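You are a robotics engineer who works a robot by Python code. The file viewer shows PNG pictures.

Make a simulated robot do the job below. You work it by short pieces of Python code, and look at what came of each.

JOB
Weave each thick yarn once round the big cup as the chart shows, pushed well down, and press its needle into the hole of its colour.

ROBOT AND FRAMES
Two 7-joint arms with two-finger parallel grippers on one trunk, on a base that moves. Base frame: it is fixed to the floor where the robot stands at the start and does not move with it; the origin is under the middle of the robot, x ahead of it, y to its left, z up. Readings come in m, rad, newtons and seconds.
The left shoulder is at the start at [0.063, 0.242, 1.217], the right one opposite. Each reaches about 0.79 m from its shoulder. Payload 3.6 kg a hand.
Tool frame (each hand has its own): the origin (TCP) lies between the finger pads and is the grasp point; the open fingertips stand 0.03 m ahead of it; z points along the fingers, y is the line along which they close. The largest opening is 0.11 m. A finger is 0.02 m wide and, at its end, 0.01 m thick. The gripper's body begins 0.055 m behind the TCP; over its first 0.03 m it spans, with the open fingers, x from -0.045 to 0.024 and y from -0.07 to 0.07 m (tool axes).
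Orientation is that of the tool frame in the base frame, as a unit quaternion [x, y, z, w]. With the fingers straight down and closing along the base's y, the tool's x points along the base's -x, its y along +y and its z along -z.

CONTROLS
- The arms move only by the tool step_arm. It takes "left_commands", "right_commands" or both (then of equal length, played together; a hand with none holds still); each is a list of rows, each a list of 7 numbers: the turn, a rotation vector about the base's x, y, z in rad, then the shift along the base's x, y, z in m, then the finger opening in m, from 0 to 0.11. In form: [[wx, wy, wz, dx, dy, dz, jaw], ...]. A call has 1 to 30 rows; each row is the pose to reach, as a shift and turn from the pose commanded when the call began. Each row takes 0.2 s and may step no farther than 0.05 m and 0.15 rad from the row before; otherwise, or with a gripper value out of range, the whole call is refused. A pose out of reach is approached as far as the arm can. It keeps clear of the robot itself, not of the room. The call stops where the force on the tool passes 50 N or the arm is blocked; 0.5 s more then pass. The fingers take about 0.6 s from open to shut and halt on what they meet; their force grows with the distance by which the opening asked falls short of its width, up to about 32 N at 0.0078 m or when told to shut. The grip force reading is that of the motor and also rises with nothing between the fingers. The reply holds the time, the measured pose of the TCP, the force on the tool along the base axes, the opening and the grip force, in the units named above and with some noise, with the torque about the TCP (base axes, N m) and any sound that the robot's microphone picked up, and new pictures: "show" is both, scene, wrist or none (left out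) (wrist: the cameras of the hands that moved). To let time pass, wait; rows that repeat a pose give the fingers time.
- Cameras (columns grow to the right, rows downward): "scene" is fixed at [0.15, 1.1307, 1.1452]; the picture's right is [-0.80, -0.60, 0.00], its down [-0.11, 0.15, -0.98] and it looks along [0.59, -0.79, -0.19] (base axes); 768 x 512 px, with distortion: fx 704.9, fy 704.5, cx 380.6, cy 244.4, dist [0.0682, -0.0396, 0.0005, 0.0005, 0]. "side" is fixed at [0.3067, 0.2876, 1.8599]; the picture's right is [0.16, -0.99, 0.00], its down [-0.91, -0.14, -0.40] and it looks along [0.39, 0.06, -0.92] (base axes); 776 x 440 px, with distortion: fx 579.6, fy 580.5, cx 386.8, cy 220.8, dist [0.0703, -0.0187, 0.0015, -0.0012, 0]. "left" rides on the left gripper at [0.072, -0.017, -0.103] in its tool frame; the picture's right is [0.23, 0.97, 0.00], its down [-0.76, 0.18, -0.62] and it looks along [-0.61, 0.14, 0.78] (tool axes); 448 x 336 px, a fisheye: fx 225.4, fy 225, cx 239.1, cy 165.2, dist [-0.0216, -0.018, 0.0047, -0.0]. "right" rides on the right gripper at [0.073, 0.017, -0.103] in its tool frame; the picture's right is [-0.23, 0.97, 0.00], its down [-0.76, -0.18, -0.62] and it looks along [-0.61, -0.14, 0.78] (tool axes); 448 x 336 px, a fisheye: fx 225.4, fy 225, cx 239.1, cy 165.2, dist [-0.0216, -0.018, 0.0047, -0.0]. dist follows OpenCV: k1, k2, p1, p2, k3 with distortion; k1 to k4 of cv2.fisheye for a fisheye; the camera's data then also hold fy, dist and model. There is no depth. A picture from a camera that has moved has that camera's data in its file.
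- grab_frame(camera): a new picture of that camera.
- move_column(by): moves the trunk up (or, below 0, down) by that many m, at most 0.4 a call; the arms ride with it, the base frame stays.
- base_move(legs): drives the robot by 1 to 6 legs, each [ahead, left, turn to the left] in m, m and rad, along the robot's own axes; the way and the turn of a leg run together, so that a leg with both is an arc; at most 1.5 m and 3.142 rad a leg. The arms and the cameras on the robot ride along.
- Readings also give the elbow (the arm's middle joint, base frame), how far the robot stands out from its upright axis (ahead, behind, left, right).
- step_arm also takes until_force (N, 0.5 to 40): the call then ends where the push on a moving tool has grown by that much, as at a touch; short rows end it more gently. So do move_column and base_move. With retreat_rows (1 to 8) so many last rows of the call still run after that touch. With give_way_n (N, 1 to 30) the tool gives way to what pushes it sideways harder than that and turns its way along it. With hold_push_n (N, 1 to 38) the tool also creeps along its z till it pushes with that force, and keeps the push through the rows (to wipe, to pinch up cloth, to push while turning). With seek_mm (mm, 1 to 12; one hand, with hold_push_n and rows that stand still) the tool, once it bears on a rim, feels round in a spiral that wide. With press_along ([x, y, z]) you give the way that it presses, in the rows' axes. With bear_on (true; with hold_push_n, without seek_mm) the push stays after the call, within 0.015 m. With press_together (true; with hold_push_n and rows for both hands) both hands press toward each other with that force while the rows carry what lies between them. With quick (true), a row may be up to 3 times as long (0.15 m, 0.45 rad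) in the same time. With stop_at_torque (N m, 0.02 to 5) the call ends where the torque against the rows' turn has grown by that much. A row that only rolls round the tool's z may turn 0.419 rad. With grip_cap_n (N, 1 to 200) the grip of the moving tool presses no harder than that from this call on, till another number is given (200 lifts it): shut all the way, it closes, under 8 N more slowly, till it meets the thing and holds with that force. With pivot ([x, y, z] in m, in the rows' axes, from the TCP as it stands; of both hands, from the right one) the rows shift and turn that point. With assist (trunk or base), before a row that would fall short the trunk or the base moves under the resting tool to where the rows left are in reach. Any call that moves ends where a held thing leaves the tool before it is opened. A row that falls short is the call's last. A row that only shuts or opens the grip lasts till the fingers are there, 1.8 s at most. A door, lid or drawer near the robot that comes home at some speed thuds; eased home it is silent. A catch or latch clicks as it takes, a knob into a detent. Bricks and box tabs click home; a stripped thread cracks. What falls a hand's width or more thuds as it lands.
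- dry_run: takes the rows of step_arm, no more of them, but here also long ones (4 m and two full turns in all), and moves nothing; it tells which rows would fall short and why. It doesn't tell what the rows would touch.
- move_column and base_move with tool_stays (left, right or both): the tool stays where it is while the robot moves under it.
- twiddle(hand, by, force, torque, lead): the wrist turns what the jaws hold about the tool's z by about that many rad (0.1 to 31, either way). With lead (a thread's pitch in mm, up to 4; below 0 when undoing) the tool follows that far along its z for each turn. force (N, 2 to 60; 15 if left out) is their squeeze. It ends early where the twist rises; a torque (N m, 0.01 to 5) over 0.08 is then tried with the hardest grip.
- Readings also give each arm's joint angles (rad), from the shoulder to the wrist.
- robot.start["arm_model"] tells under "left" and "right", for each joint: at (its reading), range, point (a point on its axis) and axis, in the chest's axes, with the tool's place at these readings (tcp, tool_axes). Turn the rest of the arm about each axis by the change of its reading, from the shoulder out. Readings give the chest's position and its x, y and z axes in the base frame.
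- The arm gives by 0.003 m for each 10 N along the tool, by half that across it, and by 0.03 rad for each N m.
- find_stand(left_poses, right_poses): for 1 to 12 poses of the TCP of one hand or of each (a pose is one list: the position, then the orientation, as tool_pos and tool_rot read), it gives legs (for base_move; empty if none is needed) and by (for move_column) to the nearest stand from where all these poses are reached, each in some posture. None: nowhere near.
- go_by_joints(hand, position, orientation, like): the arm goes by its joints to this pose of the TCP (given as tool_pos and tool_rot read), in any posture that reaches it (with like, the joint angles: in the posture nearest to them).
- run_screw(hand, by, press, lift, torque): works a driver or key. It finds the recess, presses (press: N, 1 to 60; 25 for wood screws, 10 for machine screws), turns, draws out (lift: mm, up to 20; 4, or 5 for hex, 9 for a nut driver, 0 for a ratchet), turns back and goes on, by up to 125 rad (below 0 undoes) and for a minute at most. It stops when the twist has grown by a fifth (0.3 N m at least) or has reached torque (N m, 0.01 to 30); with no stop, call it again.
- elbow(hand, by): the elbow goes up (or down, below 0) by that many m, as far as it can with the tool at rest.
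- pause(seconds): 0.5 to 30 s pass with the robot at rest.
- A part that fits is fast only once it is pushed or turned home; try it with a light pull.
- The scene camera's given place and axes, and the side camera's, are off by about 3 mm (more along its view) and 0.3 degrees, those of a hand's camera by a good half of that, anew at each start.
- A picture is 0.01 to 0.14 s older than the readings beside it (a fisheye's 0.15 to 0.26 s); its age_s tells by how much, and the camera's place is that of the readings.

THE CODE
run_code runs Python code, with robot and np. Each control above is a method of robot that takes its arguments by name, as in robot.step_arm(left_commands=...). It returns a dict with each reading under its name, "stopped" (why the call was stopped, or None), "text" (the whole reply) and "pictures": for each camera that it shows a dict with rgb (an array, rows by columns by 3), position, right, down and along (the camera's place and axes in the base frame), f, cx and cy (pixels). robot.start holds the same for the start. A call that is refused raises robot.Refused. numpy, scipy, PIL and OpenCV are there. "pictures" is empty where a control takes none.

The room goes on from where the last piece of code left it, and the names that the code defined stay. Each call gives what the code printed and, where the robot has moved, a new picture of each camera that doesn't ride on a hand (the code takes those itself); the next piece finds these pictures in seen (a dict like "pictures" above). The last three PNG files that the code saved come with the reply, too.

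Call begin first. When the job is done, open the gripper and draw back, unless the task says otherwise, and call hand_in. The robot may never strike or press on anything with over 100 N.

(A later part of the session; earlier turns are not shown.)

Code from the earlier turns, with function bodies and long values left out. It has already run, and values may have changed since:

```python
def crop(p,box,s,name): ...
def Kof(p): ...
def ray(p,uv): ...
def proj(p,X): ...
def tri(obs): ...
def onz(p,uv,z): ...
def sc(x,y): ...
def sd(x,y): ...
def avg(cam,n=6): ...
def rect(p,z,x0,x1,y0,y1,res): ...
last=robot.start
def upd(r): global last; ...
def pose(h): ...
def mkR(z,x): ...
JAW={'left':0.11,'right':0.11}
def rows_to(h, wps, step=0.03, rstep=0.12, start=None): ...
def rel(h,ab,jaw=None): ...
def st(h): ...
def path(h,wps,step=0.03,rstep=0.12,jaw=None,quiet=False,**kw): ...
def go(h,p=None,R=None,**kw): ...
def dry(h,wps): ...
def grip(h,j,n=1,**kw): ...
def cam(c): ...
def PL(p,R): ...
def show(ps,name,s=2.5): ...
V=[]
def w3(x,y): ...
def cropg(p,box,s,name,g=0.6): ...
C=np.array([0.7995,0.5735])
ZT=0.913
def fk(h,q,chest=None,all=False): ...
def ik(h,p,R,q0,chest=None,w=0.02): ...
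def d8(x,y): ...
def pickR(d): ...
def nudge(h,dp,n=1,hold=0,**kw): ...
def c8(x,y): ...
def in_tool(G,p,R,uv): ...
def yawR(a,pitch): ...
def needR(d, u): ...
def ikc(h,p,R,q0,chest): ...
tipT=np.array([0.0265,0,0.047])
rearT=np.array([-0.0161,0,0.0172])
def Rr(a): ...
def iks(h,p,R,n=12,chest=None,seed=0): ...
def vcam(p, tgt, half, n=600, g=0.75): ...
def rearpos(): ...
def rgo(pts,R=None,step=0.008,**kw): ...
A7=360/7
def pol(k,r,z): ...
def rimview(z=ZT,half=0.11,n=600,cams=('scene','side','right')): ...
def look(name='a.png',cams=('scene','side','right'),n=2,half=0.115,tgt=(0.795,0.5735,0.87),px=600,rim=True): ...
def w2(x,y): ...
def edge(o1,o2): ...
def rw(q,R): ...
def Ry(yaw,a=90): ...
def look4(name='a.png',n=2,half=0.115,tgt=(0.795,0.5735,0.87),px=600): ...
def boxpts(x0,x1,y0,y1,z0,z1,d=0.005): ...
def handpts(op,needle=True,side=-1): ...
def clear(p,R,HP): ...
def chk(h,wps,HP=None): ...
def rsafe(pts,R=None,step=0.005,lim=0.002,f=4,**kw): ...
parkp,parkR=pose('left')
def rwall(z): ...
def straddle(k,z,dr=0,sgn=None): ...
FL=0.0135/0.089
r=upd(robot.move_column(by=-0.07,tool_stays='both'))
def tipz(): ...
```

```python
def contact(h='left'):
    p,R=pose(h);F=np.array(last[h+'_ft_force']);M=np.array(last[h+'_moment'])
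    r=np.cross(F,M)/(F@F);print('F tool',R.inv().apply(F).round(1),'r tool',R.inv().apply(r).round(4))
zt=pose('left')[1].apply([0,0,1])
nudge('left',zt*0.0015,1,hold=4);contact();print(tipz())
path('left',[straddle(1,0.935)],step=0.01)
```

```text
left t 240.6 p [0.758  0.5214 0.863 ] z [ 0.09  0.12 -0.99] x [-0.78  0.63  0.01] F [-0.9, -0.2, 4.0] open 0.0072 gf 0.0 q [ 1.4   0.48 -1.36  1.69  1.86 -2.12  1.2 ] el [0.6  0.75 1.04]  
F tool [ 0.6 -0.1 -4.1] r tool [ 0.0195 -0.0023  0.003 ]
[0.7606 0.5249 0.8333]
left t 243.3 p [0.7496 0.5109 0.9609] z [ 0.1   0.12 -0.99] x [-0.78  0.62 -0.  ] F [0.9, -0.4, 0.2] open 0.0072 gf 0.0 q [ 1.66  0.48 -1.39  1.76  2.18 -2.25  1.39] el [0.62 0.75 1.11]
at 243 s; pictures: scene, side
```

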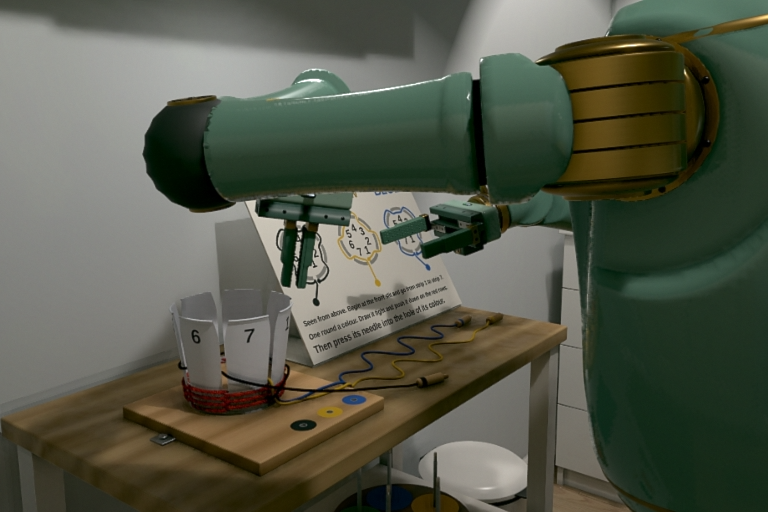

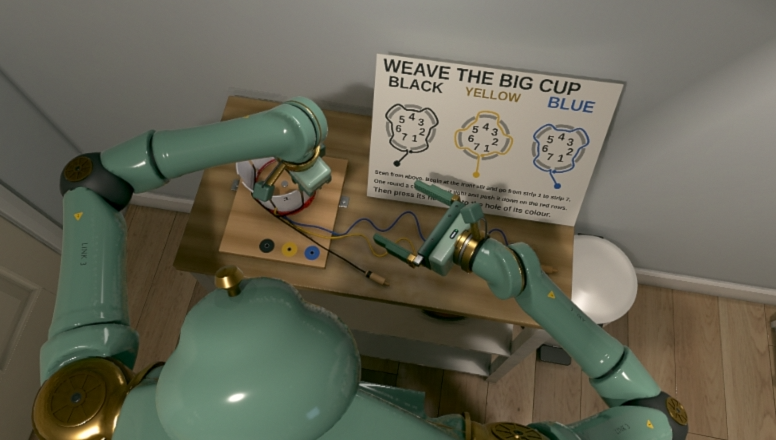

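```python
def push(k,zb=0.8325,f=4,sgn=None):
    path('left',[straddle(k,0.94,sgn=sgn)],step=0.015,rstep=0.1,quiet=True)
    p,R=pose('left');q,Q=straddle(k,0.94,sgn=sgn)
    if np.linalg.norm(p-q)>0.004 or (R*Q.inv()).magnitude()>0.03: st('left');print('not there');return False
    path('left',[straddle(k,0.92,sgn=sgn)],step=0.007,quiet=True)
    path('left',[straddle(k,0.865,sgn=sgn)],step=0.005,until_force=5,quiet=True)
    if not last['stopped']: path('left',[straddle(k,zb,sgn=sgn)],step=0.002,until_force=f,quiet=True)
    t=tipz();print('slit',k,'tip z',t[2].round(4),'dr',(np.hypot(*(t[:2]-C))-rwall(t[2])).round(4),'F',last['left_ft_force'],'M',last['left_moment'])
    path('left',[straddle(k,0.94,sgn=sgn)],step=0.01,quiet=True)
    return True
push(2) and push(3)
look4('a.png')
```

```text
left t 248.1 p [0.8171 0.4961 0.9442] z [-0.03  0.14 -0.99] x [-0.97 -0.23 -0.  ] F [0.6, 0.0, 2.0] open 0.0076 gf 0.7 q [ 1.75  0.28 -1.56  1.25  2.22 -2.11  1.92] el [0.64 0.69 1.13] STOP stopped in row 3 (left hand): the force on the tool changed by as much as was asked; the commanded pose now lies on the row's line, as far along as the tool got
slit 2 tip z 0.9145 dr 0.0008 F [0.6, 0.0, 2.0] M [0.0, -0.04, 0.03]
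left t 253.7 p [0.8708 0.5399 0.9443] z [-0.14  0.06 -0.99] x [-0.43 -0.9   0.01] F [-0.1, 0.1, 1.4] open 0.0074 gf 0.0 q [ 1.8   0.19 -1.69  0.77  2.39 -2.04  2.39] el [0.64 0.66 1.14] STOP stopped in row 4 (left hand): the force on the tool changed by as much as was asked; the commanded pose now lies on the row's line, as far along as the tool got
slit 3 tip z 0.9146 dr 0.0001 F [-0.1, 0.1, 1.4] M [0.02, 0.01, -0.02]
at 255 s; pictures: scene, side, a.png
```

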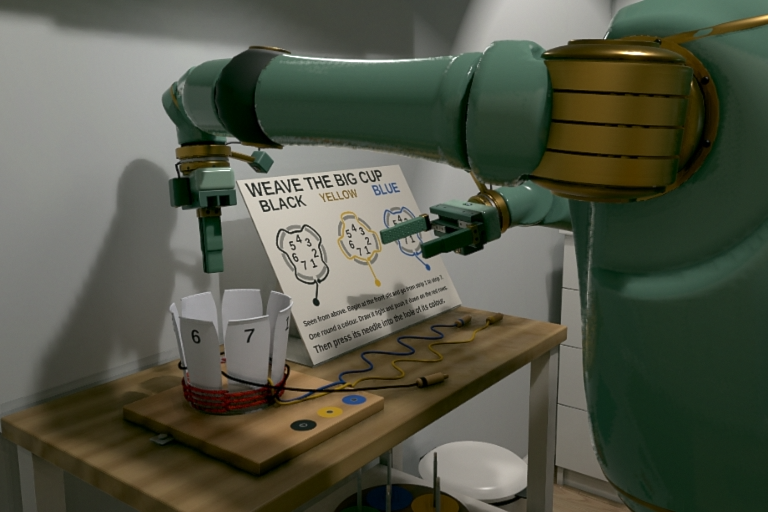

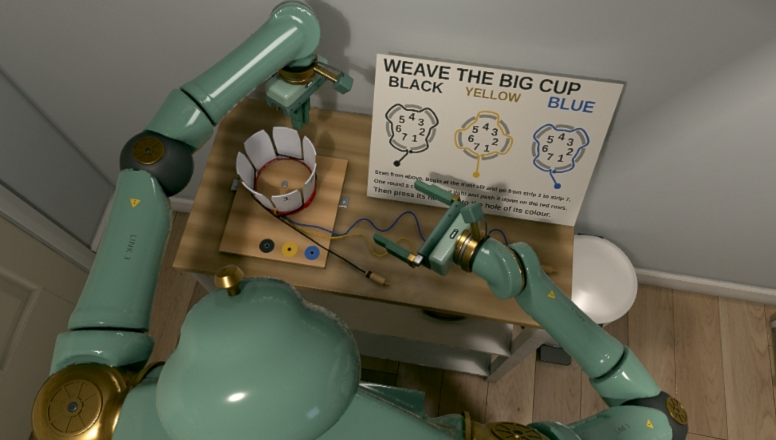

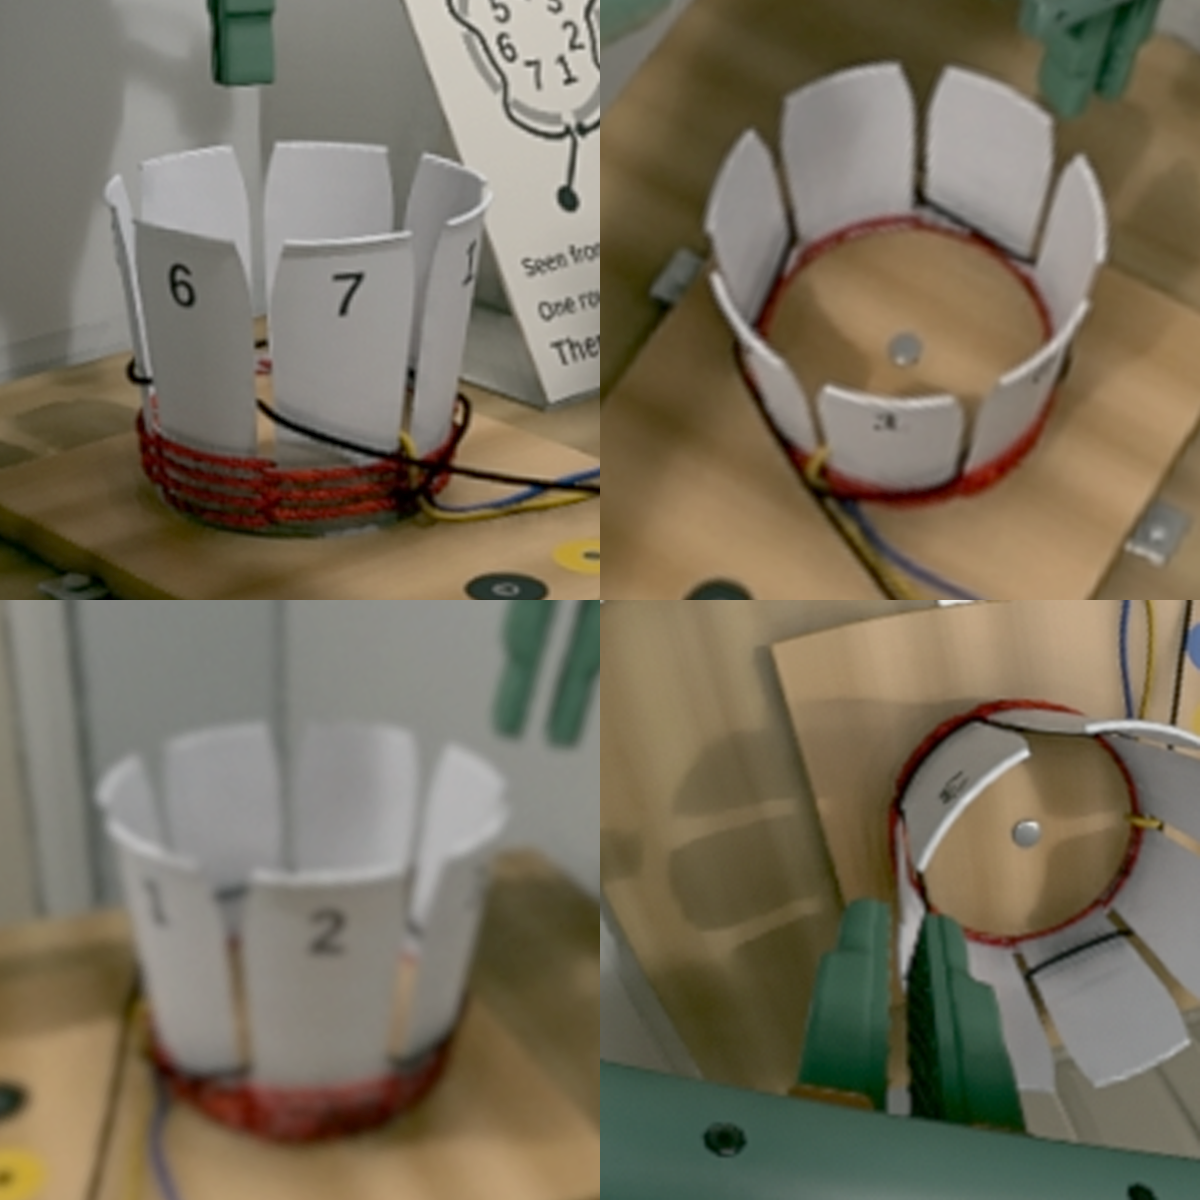

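```python
def er_(k): a=np.radians(180+A7*k);return np.array([np.cos(a),np.sin(a),0])
def feel(k,dr=0,z=0.88):
    grip('left',0.016,2)
    path('left',[straddle(k,0.94,dr)],step=0.015,rstep=0.1,quiet=True)
    path('left',[straddle(k,z,dr)],step=0.005,until_force=4,quiet=True)
    if last['stopped']: return
    grip('left',0.0,4,grip_cap_n=5)
    t=tipz();r=robot.pause(seconds=0.6)
    print('slit',k,'dr meas',(np.hypot(*(t[:2]-C))-rwall(t[2])).round(4),'open',r['left_opening'],'Fr',np.array(r['left_ft_force'])@er_(k))
feel(3)
```

```text
left t 255.5 p [0.8737 0.5387 0.9684] z [-0.14  0.07 -0.99] x [-0.44 -0.9  -0.  ] F [-0.9, -0.5, -1.0] open 0.0163 gf 0.0 q [ 1.84  0.17 -1.68  0.74  2.44 -2.11  2.41] el [0.64 0.66 1.16]  
left t 262.5 p [0.8628 0.5413 0.9093] z [-0.14  0.07 -0.99] x [-0.43 -0.9  -0.01] F [-13.1, 3.5, 2.7] open 0.0074 gf 7.0 q [ 1.74  0.22 -1.69  0.84  2.31 -1.97  2.39] el [0.64 0.67 1.13]  
slit 3 dr meas -0.0025 open 0.0071 Fr -11.91648316376757
at 263 s; pictures: scene, side
```

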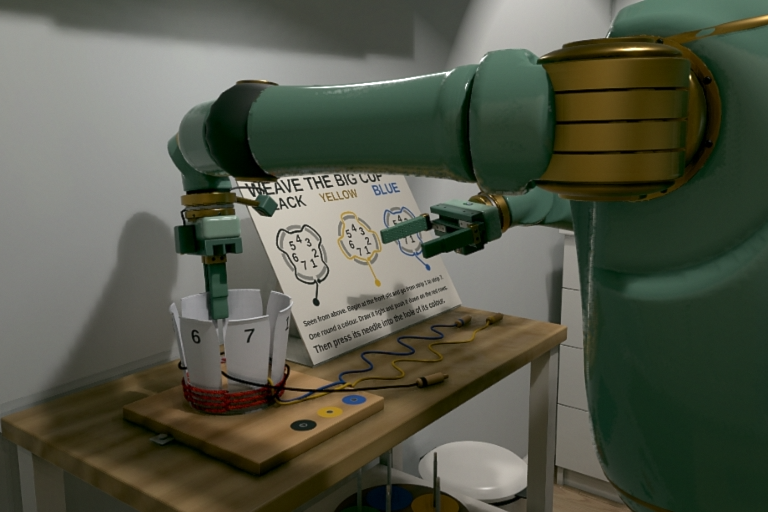

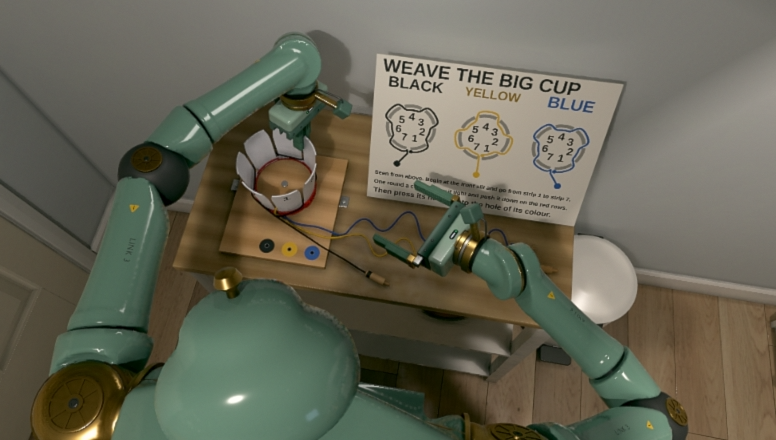

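```python
def rep(k):
    t=tipz();print('slit',k,'dr meas',(np.hypot(*(t[:2]-C))-rwall(t[2])).round(4),'open',last['left_opening'],'Fr',round(float(np.array(last['left_ft_force'])@er_(k)),1));contact()
for i in range(4):
    nudge('left',-er_(3)*0.0015,1,hold=4);rep(3)
    if np.array(last['left_ft_force'])@er_(3)>-2: break
```

```text
left t 266.4 p [0.8626 0.5414 0.9094] z [-0.14  0.07 -0.99] x [-0.43 -0.9  -0.  ] F [-9.6, 2.4, 2.3] open 0.0067 gf 4.7 q [ 1.74  0.22 -1.69  0.84  2.31 -1.97  2.4 ] el [0.64 0.67 1.13]  
slit 3 dr meas -0.0027 open 0.0067 Fr -9.7
F tool [ 1.9  9.9 -0.8] r tool [-0.0101  0.0026  0.0075]
left t 267.6 p [0.8622 0.541  0.9098] z [-0.13  0.07 -0.99] x [-0.43 -0.9  -0.  ] F [-5.1, 1.6, 1.3] open 0.0058 gf 2.3 q [ 1.74  0.23 -1.69  0.86  2.31 -1.97  2.4 ] el [0.64 0.68 1.13]  
slit 3 dr meas -0.0029 open 0.0058 Fr -5.3
F tool [ 0.7  5.4 -0.5] r tool [-0.0076  0.0017  0.007 ]
left t 268.5 p [0.8605 0.542  0.9092] z [-0.13  0.07 -0.99] x [-0.43 -0.9  -0.  ] F [-2.5, 0.3, 0.4] open 0.0039 gf 6.3 q [ 1.74  0.24 -1.69  0.87  2.3  -1.96  2.4 ] el [0.64 0.68 1.13] STOP stopped in row 3 (left hand): the held thing left the tool; the commanded pose is now the measured one
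slit 3 dr meas -0.0047 open 0.0039 Fr -2.4
F tool [ 0.8  2.4 -0. ] r tool [-0.0276  0.0083 -0.0424]
left t 269.6 p [0.8603 0.5421 0.9092] z [-0.13  0.07 -0.99] x [-0.43 -0.9  -0.  ] F [3.5, -2.7, 0.2] open 0.0037 gf 6.3 q [ 1.74  0.25 -1.69  0.89  2.3  -1.96  2.41] el [0.64 0.68 1.13]  
slit 3 dr meas -0.0048 open 0.0037 Fr 4.3
F tool [ 0.9 -4.2 -0.8] r tool [ 0.0043 -0.0071  0.0416]
at 270 s; pictures: scene, side
```

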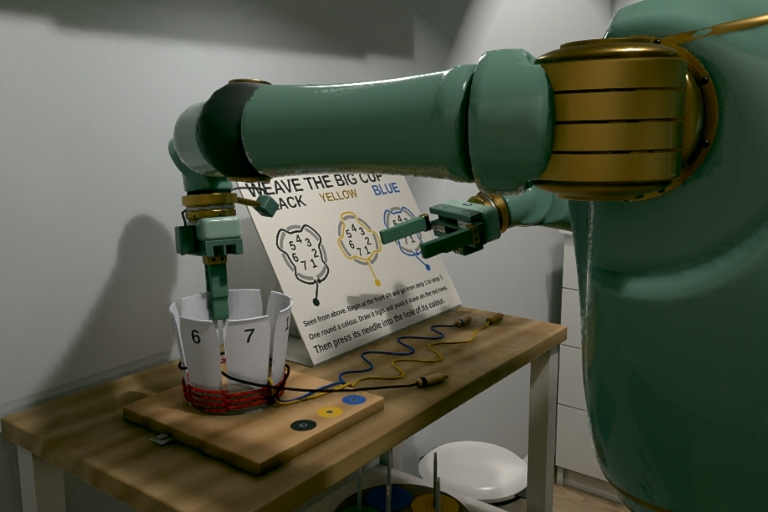

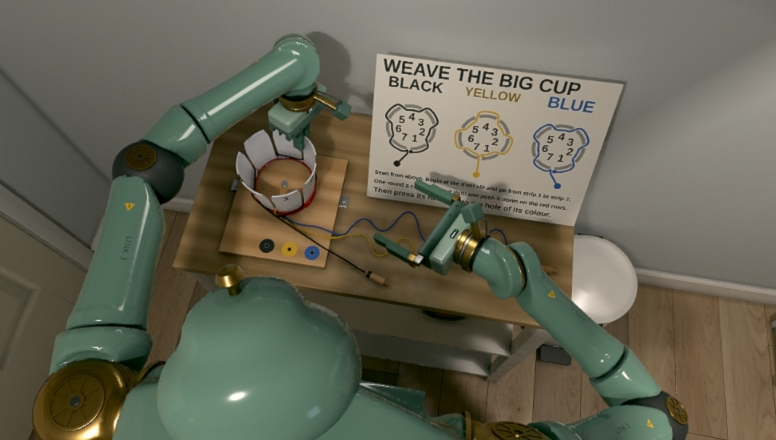

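```python
DR={3:-0.0047,1:0.0}
def pushdown(k,dr,zb=0.8325,f=4,op=0.0078,sgn=None):
    grip('left',op,2)
    path('left',[straddle(k,0.862,dr,sgn)],step=0.005,until_force=5,quiet=True)
    if not last['stopped']: path('left',[straddle(k,zb,dr,sgn)],step=0.002,until_force=f,quiet=True)
    t=tipz();print('PUSH slit',k,'tip z',t[2].round(4),'dr',(np.hypot(*(t[:2]-C))-rwall(t[2])).round(4),'F',last['left_ft_force'],'M',last['left_moment'])
    path('left',[straddle(k,t[2]+0.012,dr,sgn)],step=0.004,quiet=True)
    path('left',[straddle(k,0.94,dr,sgn)],step=0.012,quiet=True,jaw=0.016)
def feel(k,dr=0,z=0.88):
    JAW['left']=0.016
    path('left',[straddle(k,0.94,dr)],step=0.015,rstep=0.1,quiet=True)
    p,R=pose('left');q,Q=straddle(k,0.94,dr)
    if np.linalg.norm(p-q)>0.005 or (R*Q.inv()).magnitude()>0.03: st('left');print('not there');return None
    path('left',[straddle(k,z,dr)],step=0.005,until_force=4,quiet=True)
    if last['stopped']: return None
    JAW['left']=0.0
    upd(robot.step_arm(left_commands=[[0,0,0,0,0,0,0]]*4,grip_cap_n=4))
    for i in range(5):
        Fr=np.array(last['left_ft_force'])@er_(k);op=last['left_opening']
        if op<0.0046 and abs(Fr)<3: break
        d=np.sign(Fr)*max(op-0.0037,0)/2+Fr*0.00017
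        upd(robot.step_arm(left_commands=[[0,0,0]+list(er_(k)*d)+[0]]*4))
    t=tipz();d=np.hypot(*(t[:2]-C))-rwall(t[2]);print('FEEL slit',k,'dr',d.round(4),'open',last['left_opening'],'Fr',round(Fr,1));DR[k]=d
    return d
pushdown(3,DR[3])
d=feel(5,-0.002)
if d is not None: pushdown(5,d)
look4('a.png')
```

```text
left t 271.8 p [0.8601 0.5424 0.9094] z [-0.12  0.06 -0.99] x [-0.43 -0.9  -0.  ] F [-0.4, -0.4, 0.3] open 0.0074 gf 0.1 q [ 1.74  0.25 -1.69  0.9   2.29 -1.95  2.41] el [0.64 0.68 1.13]  
left t 274.7 p [0.8597 0.5452 0.8915] z [-0.15  0.07 -0.99] x [-0.43 -0.9  -0.  ] F [0.4, 0.1, 0.0] open 0.0076 gf 0.0 q [ 1.71  0.23 -1.69  0.86  2.28 -1.95  2.38] el [0.64 0.68 1.12] STOP stopped in row 3 (left hand): the force on the tool changed by as much as was asked; the commanded pose now lies on the row's line, as far along as the tool got
PUSH slit 3 tip z 0.8619 dr -0.0047 F [0.4, 0.1, 0.0] M [0.03, 0.01, 0.0]
FEEL slit 5 dr -0.004 open 0.0045 Fr -0.9
left t 287.2 p [0.8161 0.6409 0.9094] z [-0.04 -0.15 -0.99] x [-0.97  0.22  0.01] F [0.1, -0.4, -0.1] open 0.0088 gf 0.1 q [ 1.5   0.72 -1.26  1.39  2.13 -1.96  1.06] el [0.58 0.82 1.08]  
PUSH slit 5 tip z 0.8343 dr -0.0033 F [0.3, 0.5, 2.5] M [0.03, -0.02, 0.0]
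at 295 s; pictures: scene, side, a.png
```

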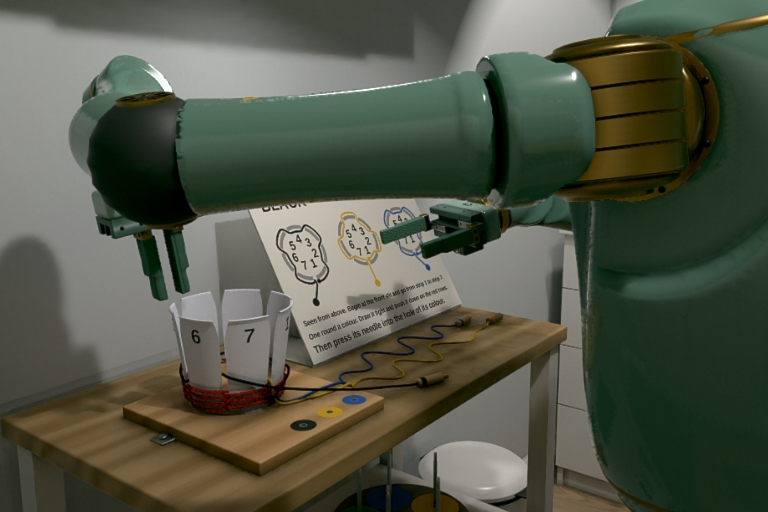

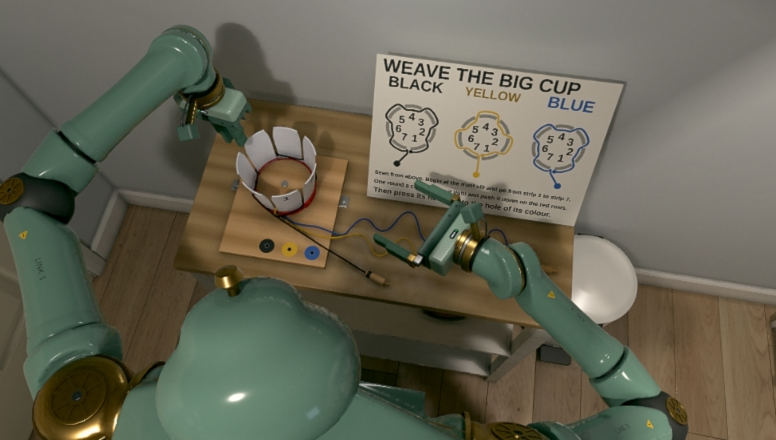

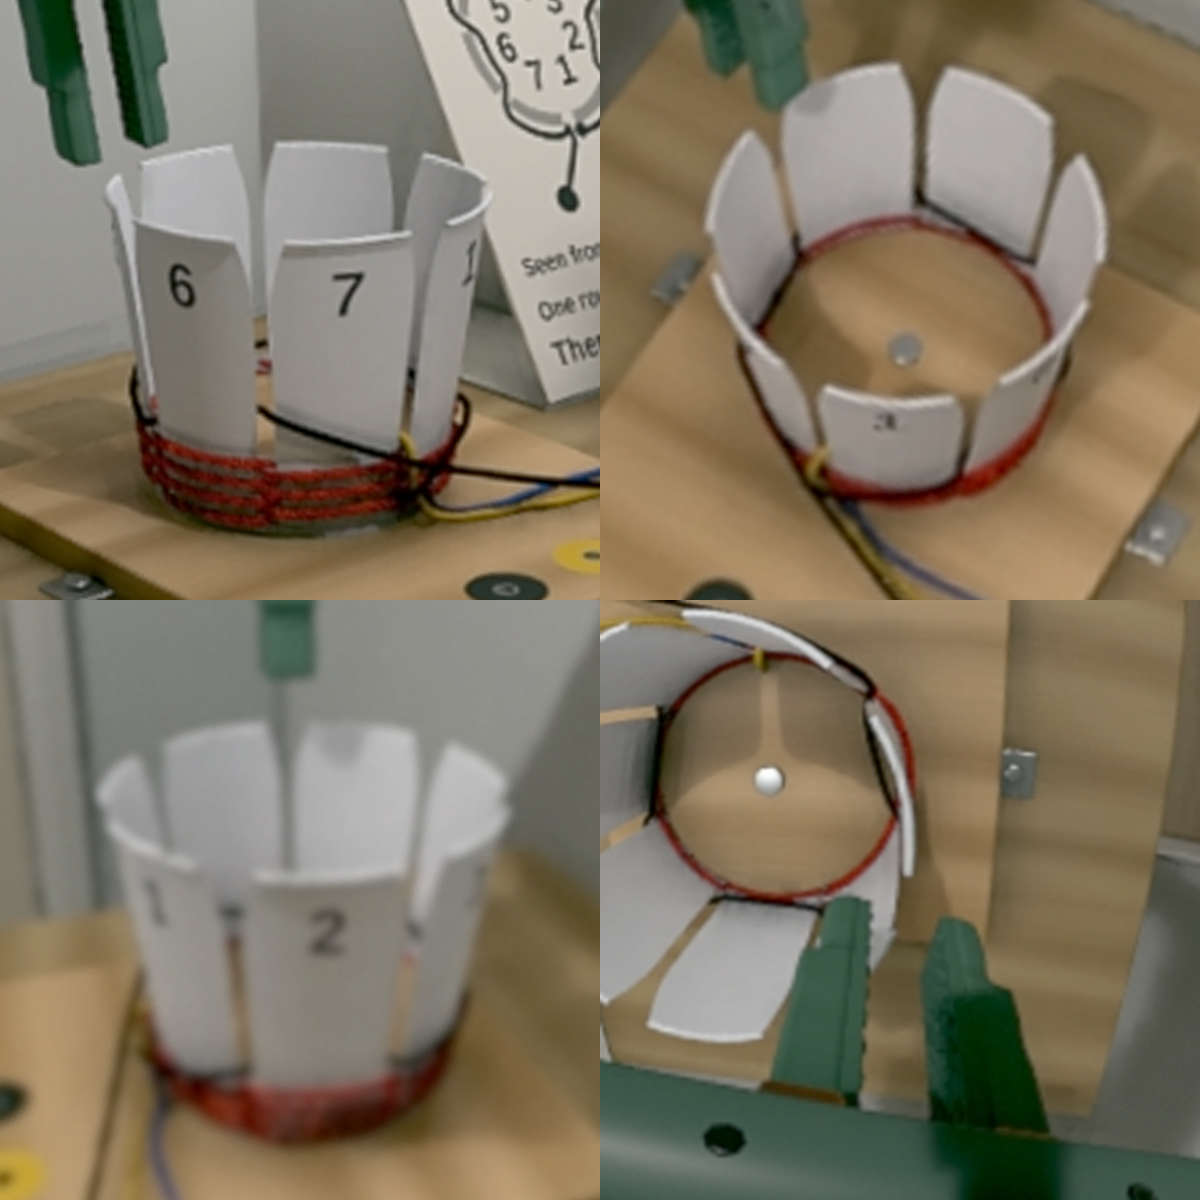

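```python
def pushdown(k,dr,zb=0.8335,f=4,op=0.008,sgn=None):
    JAW['left']=op;upd(robot.step_arm(left_commands=[[0,0,0,0,0,0,op]]*2))
    for i in range(4):
        if tipz()[2]>0.868:
            path('left',[straddle(k,0.862,dr,sgn)],step=0.005,until_force=6,quiet=True)
            if last['stopped']:
                if last['left_ft_force'][2]>3: break
                continue
        path('left',[straddle(k,zb,dr,sgn)],step=0.002,until_force=f,quiet=True)
        if not last['stopped'] or last['left_ft_force'][2]>1.5 or tipz()[2]<zb+0.002: break
    t=tipz();print('PUSH slit',k,'tip z',t[2].round(4),'dr',(np.hypot(*(t[:2]-C))-rwall(t[2])).round(4),'op',last['left_opening'],'F',last['left_ft_force'],'M',last['left_moment'])
    path('left',[straddle(k,t[2]+0.012,dr,sgn)],step=0.004,quiet=True)
    path('left',[straddle(k,0.94,dr,sgn)],step=0.012,quiet=True,jaw=0.016)
for k,d0 in [(6,-0.002),(4,-0.004),(3,-0.0047),(2,-0.003)]:
    d=feel(k,d0)
    if d is None: break
    pushdown(k,d)
look4('a.png');print(DR)
```

```text
FEEL slit 6 dr -0.0028 open 0.0041 Fr -0.6
PUSH slit 6 tip z 0.8344 dr -0.0043 op 0.0083 F [0.1, 0.5, 0.4] M [-0.02, 0.03, 0.01]
FEEL slit 4 dr -0.0051 open 0.0039 Fr -1.6
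PUSH slit 4 tip z 0.8349 dr -0.0055 op 0.0087 F [0.4, 1.2, -0.2] M [0.0, -0.03, -0.03]
FEEL slit 3 dr -0.0041 open 0.0041 Fr -1.6
PUSH slit 3 tip z 0.8353 dr -0.0048 op 0.0087 F [-0.2, -0.2, 0.1] M [0.02, 0.01, 0.02]
FEEL slit 2 dr -0.002 open 0.0041 Fr 0.4
PUSH slit 2 tip z 0.8336 dr -0.0003 op 0.0085 F [-0.1, 0.1, -0.3] M [0.01, 0.0, -0.03]
{3: np.float64(-0.004097469267505829), 1: 0.0, 5: np.float64(-0.003970346678894801), 6: np.float64(-0.0027674263546266092), 4: np.float64(-0.005125215024708529), 2: np.float64(-0.0019557008314501217)}
at 364 s; pictures: scene, side, a.png
```

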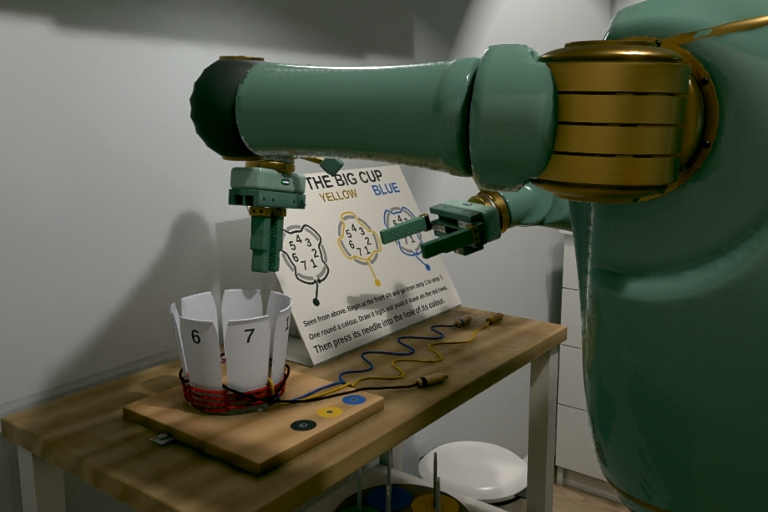

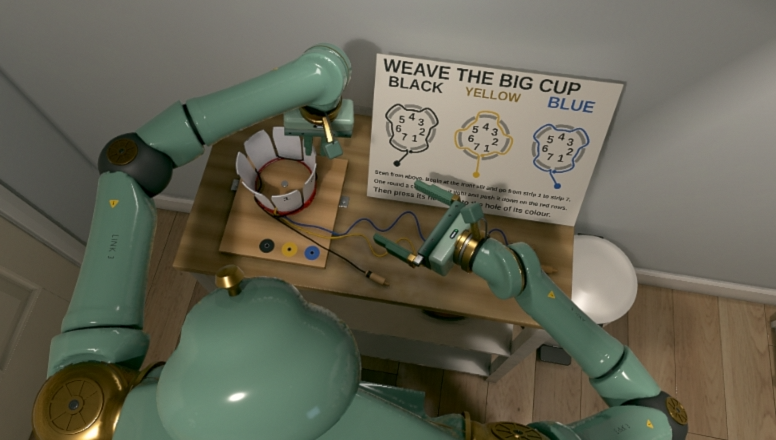

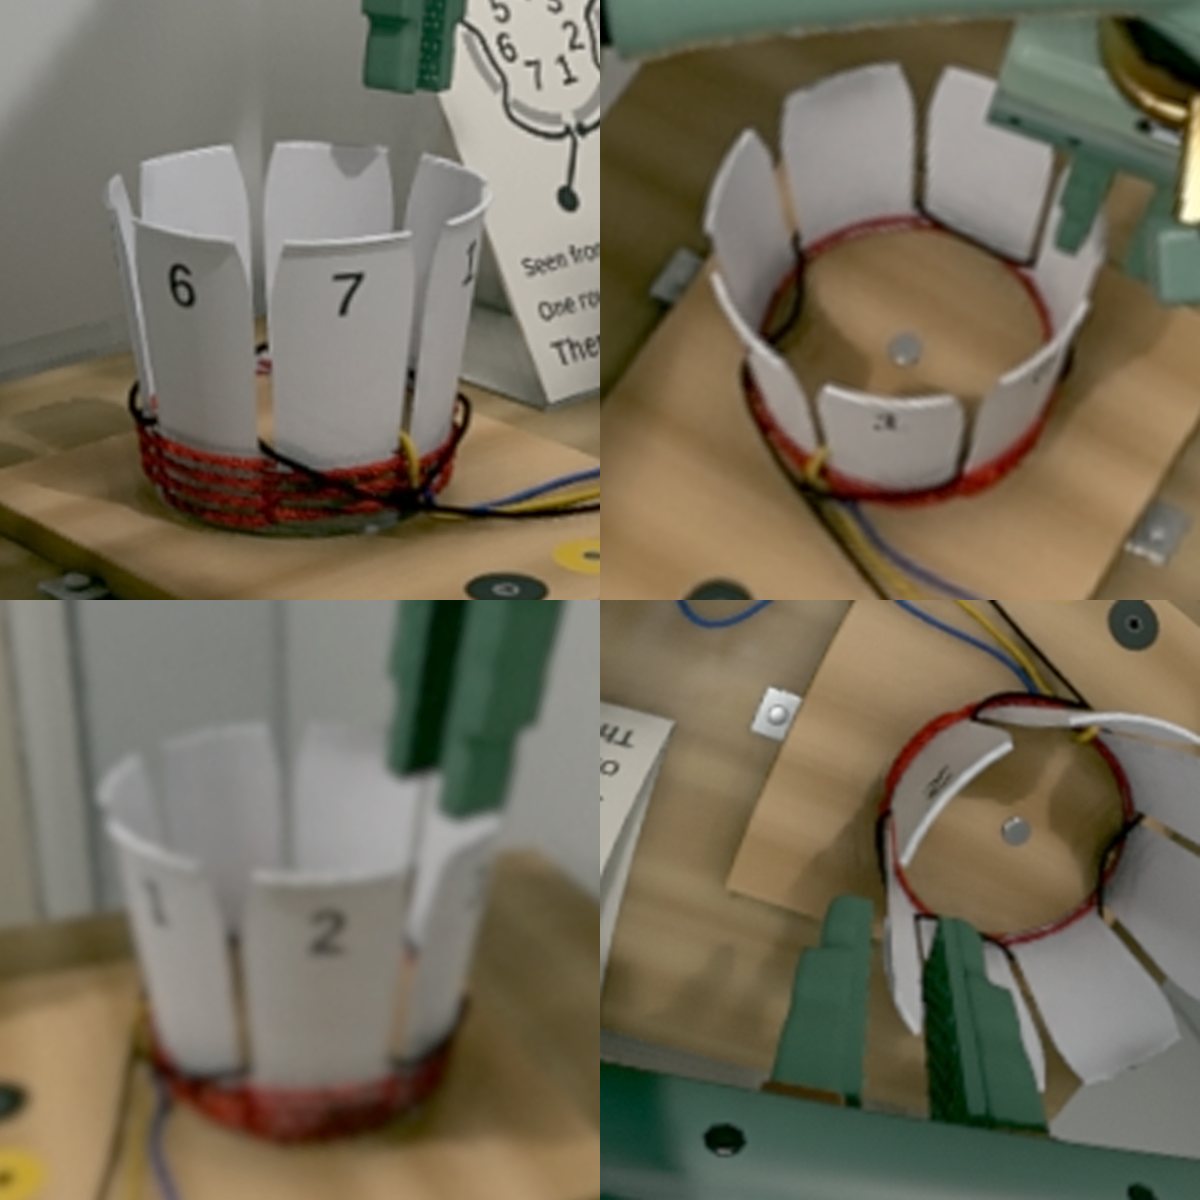

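```python
ks=np.array([2,3,4,5,6]);th=np.radians(180+A7*ks);A=np.stack([np.ones(5),np.cos(th),np.sin(th)],1)
co=np.linalg.lstsq(A,np.array([DR[k] for k in ks]),rcond=None)[0];print(co)
def drf(k): a=np.radians(180+A7*k);return co@[1,np.cos(a),np.sin(a)]
path('left',[([0.76,0.50,1.0],None)],quiet=True)
go('right',[0.64,0.15,1.02])
r=upd(robot.move_column(by=0.07,tool_stays='both'));print(r['stopped'],r['chest position'])
W=[([0.66,0.40,0.97],mkR([0,0,-1],[-1,-0.6,0])),(parkp+[0,0,0.10],parkR),(parkp+[0,0,0.04],parkR)]
dry('left',W)
path('left',W,step=0.02,rstep=0.1,jaw=0.04,grip_cap_n=200)
N1=avg('left',3);show([N1],'a.png',3)
```

```text
[-0.0028 -0.0018 -0.0011]
right t 367.1 p [0.6414 0.1513 1.0227] z [ 0.43  0.88 -0.22] x [0.1  0.2  0.97] F [0.3, 1.1, -0.6] open 0.1099 gf 0.0 q [-0.33  1.24  0.4   2.32 -1.03  0.72 -1.26] el [ 0.3  -0.15  1.05]  
None [0.2871, 0.3899, 1.21]
6 every row is in reach
left t 373.4 p [0.6449 0.375  0.8533] z [-0.15 -0.55 -0.82] x [-0.21 -0.79  0.57] F [-0.5, -0.5, -0.4] open 0.0407 gf 0.1 q [ 1.14  0.45 -1.49  1.67  1.77 -1.14  2.72] el [0.56 0.74 1.06]
at 373 s; pictures: scene, side, a.png
```

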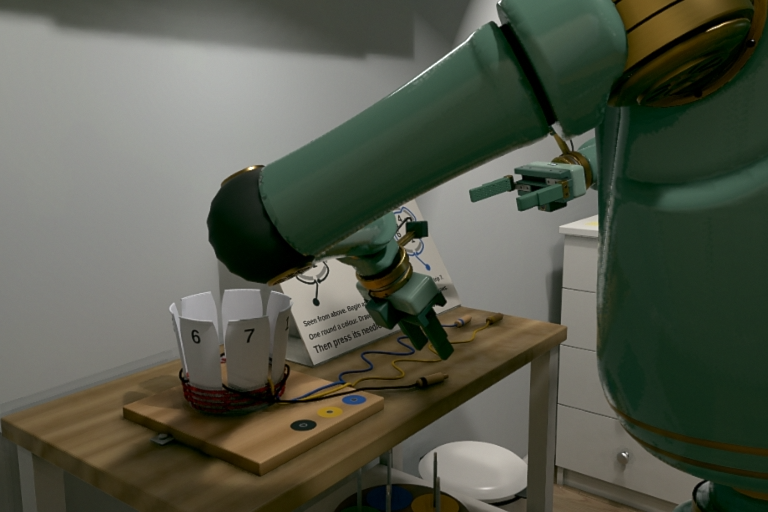

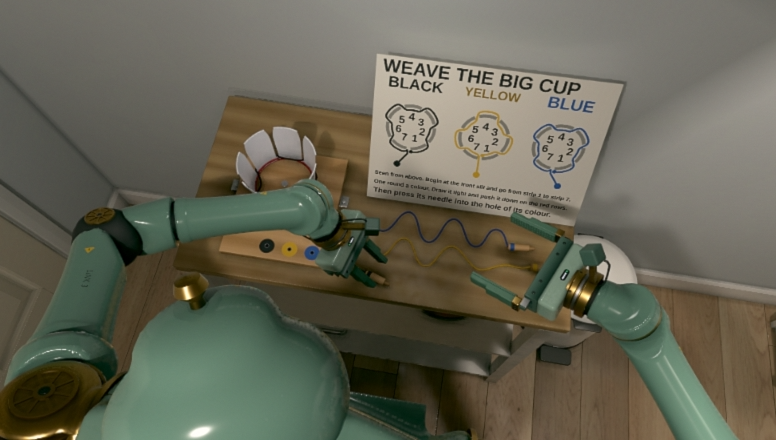

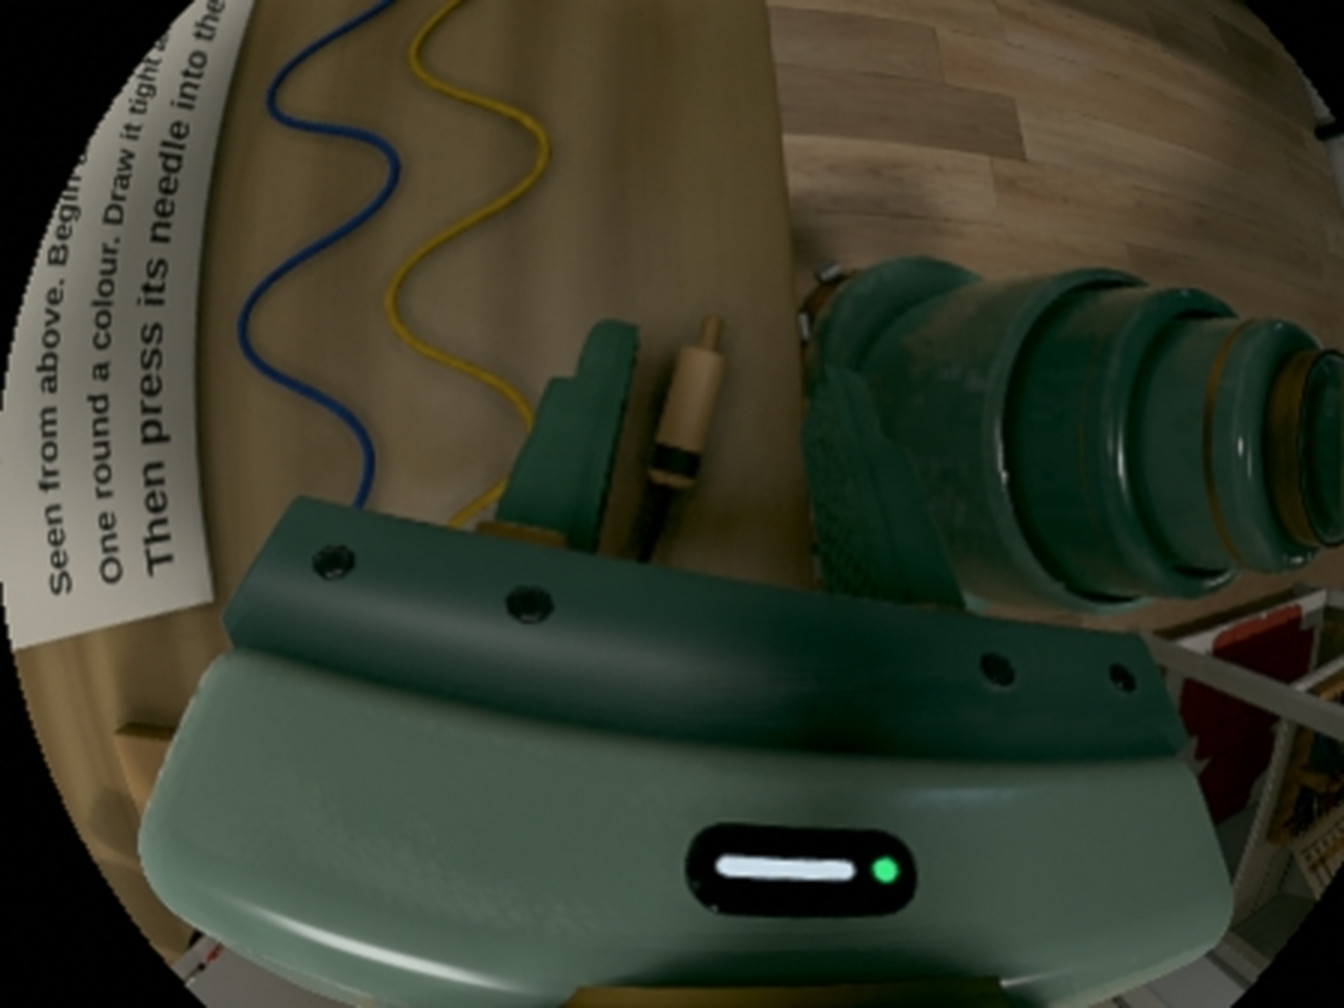

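```python
def pick(G,tuv,ruv,op=0.03):
    T=onz(G,tuv,0.7875);Rr_=onz(G,ruv,0.7875);print('tip',T,'rear',Rr_,np.linalg.norm(T-Rr_))
    R,d=pickR(T-Rr_);print('yaw',np.degrees(np.arctan2(d[1],d[0])))
    rear=(T+Rr_)/2-d*0.026-R.apply([0,0.0018,0])
    tp=rear+d*0.0033
    JAW['left']=op
    path('left',[([tp[0],tp[1],0.835],R)],step=0.012,rstep=0.08,quiet=True)
    path('left',[([tp[0],tp[1],0.819],R)],step=0.008,quiet=True)
    nudge('left',[0,0,-0.014],12,until_force=2)
    if not last['stopped'] or pose('left')[0][2]>0.816: print('CHECK');return False
    Fz=robot.pause(seconds=0.5)['left_ft_force'][2]
    nudge('left',[0,0,max(Fz,0)*0.00035+0.0002],1)
    grip('left',0.0,3,grip_cap_n=200)
    nudge('left',[0,0,0.018],3)
    return True
pick(N1,w3(714,316),w3(672,480))
G1=avg('left',3);cropg(G1,(180,70,310,200),8,'a.png',0.6)
```

```text
tip [0.6333 0.3337 0.7875] rear [0.6488 0.3805 0.7875] 0.049261684379262226
yaw -108.24608768990002
left t 377.3 p [0.6519 0.3791 0.8101] z [-0.18 -0.54 -0.82] x [-0.26 -0.78  0.57] F [-1.0, 0.8, 1.9] open 0.0294 gf 0.4 q [ 1.07  0.4  -1.48  1.52  1.8  -1.13  2.5 ] el [0.55 0.73 1.04] STOP stopped in row 9 (left hand): the force on the tool changed by as much as was asked; the commanded pose now lies on the row's line, as far along as the tool got
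left t 378.2 p [0.6519 0.3774 0.8125] z [-0.18 -0.55 -0.82] x [-0.26 -0.78  0.57] F [-0.4, -0.9, 0.1] open 0.0294 gf 0.1 q [ 1.07  0.4  -1.49  1.53  1.79 -1.13  2.52] el [0.55 0.73 1.04]  
left t 379.2 p [0.6522 0.3774 0.8122] z [-0.18 -0.55 -0.82] x [-0.26 -0.78  0.57] F [-0.6, -0.4, 0.5] open 0.0129 gf 32.3 q [ 1.07  0.4  -1.49  1.52  1.79 -1.13  2.51] el [0.55 0.73 1.04]  
left t 380.2 p [0.6517 0.3785 0.8309] z [-0.18 -0.55 -0.82] x [-0.26 -0.78  0.57] F [0.4, 0.9, -0.4] open 0.0129 gf 31.9 q [ 1.11  0.42 -1.48  1.58  1.81 -1.15  2.56] el [0.55 0.73 1.05]
at 380 s; pictures: scene, side, a.png
```

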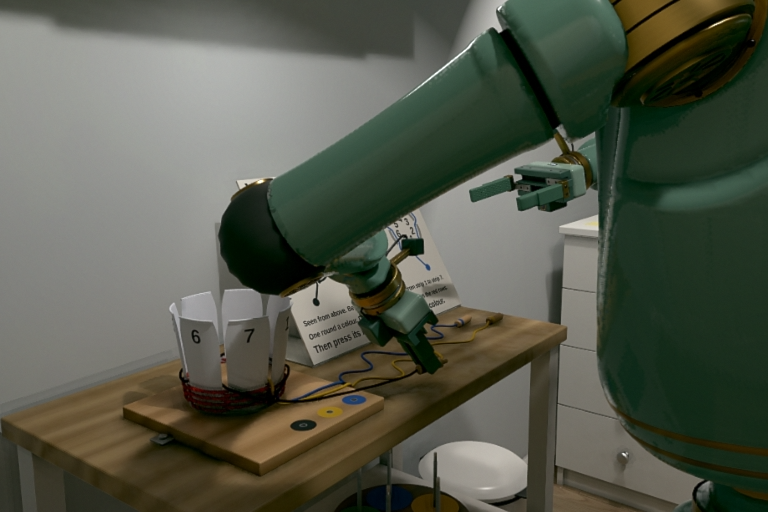

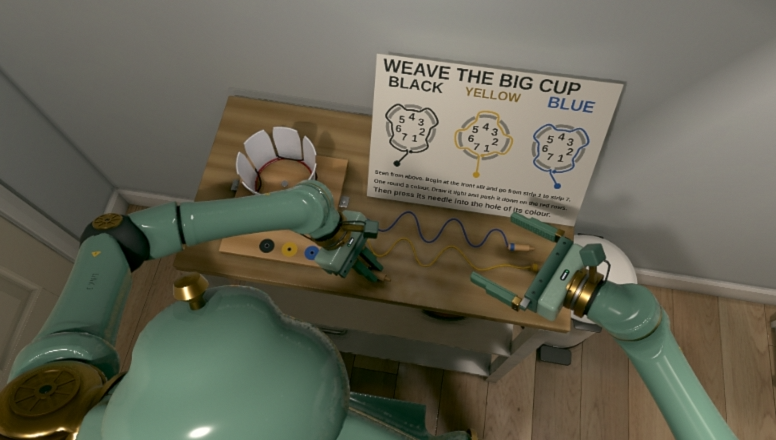

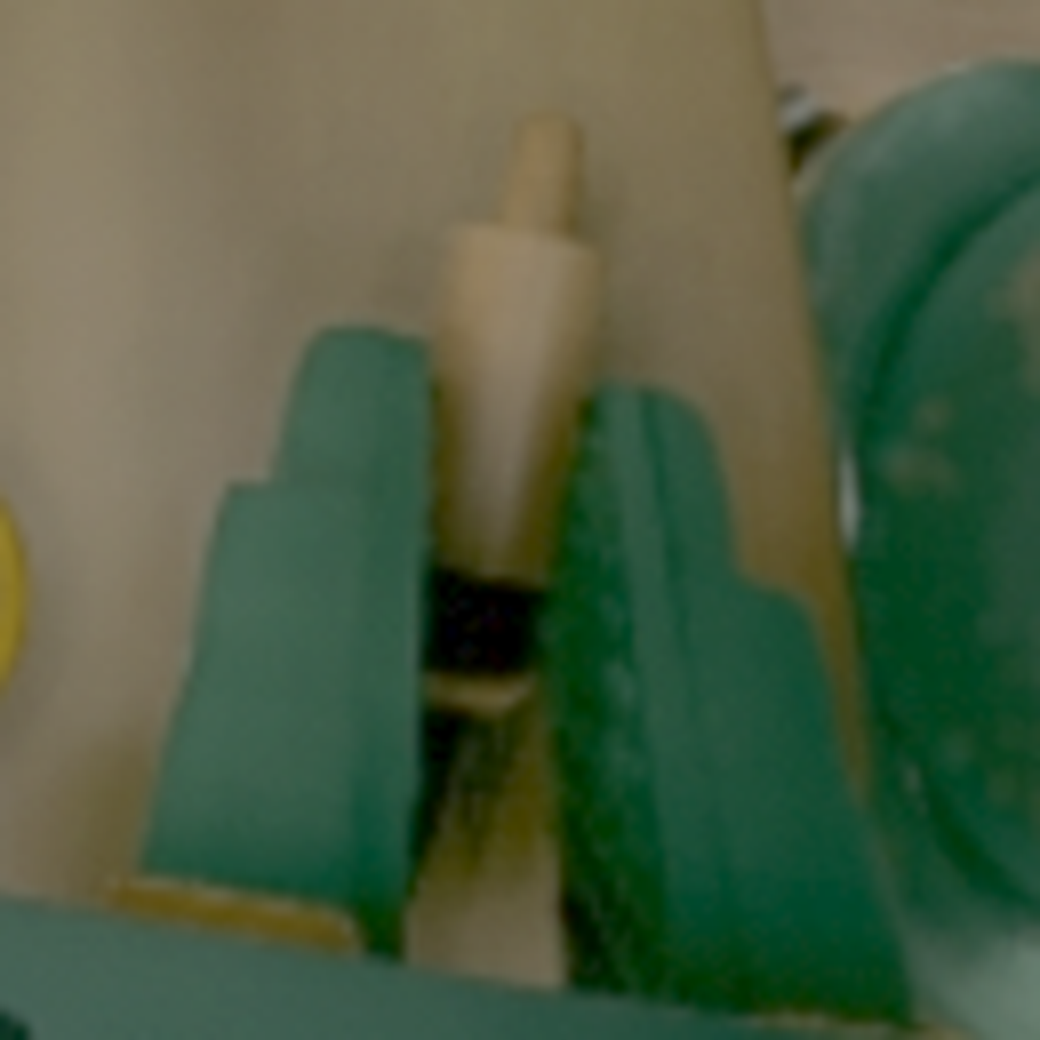

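```python
ax=(tipT-rearT)/np.linalg.norm(tipT-rearT)
tipT0,rearT0=tipT.copy(),rearT.copy()
tipT=tipT0+ax*0.0015;rearT=rearT0+ax*0.0015
RW=Ry(-108,90)
rsafe([[0.68,0.37,0.824]],f=4)
rsafe([[0.665,0.31,0.824]],f=4,step=0.002)
look('a.png',cams=('scene','side','right'),rim=False,half=0.11)
```

```text
clearance cup,table,chart,wall,shelf [0.0418 0.0228 0.0863 0.2358 0.3803]
left t 382.0 p [0.6803 0.368  0.8467] z [-0.18 -0.54 -0.82] x [-0.26 -0.78  0.57] F [-0.4, 0.2, 0.2] open 0.0129 gf 32.6 q [ 1.16  0.36 -1.46  1.47  1.89 -1.21  2.54] el [0.56 0.72 1.06]  
rear [0.6809 0.3698 0.8234]
clearance cup,table,chart,wall,shelf [0.0501 0.0364 0.0864 0.2359 0.3803]
left t 385.2 p [0.6749 0.347  0.8466] z [-0.18 -0.54 -0.82] x [-0.26 -0.78  0.57] F [0.6, 3.7, 0.1] open 0.0129 gf 31.9 q [ 1.16  0.31 -1.48  1.45  1.86 -1.2   2.58] el [0.57 0.7  1.06] STOP stopped in row 14 (left hand): the force on the tool changed by as much as was asked; the commanded pose now lies on the row's line, as far along as the tool got
rear [0.6754 0.3489 0.8233]
at 385 s; pictures: scene, side, a.png
```

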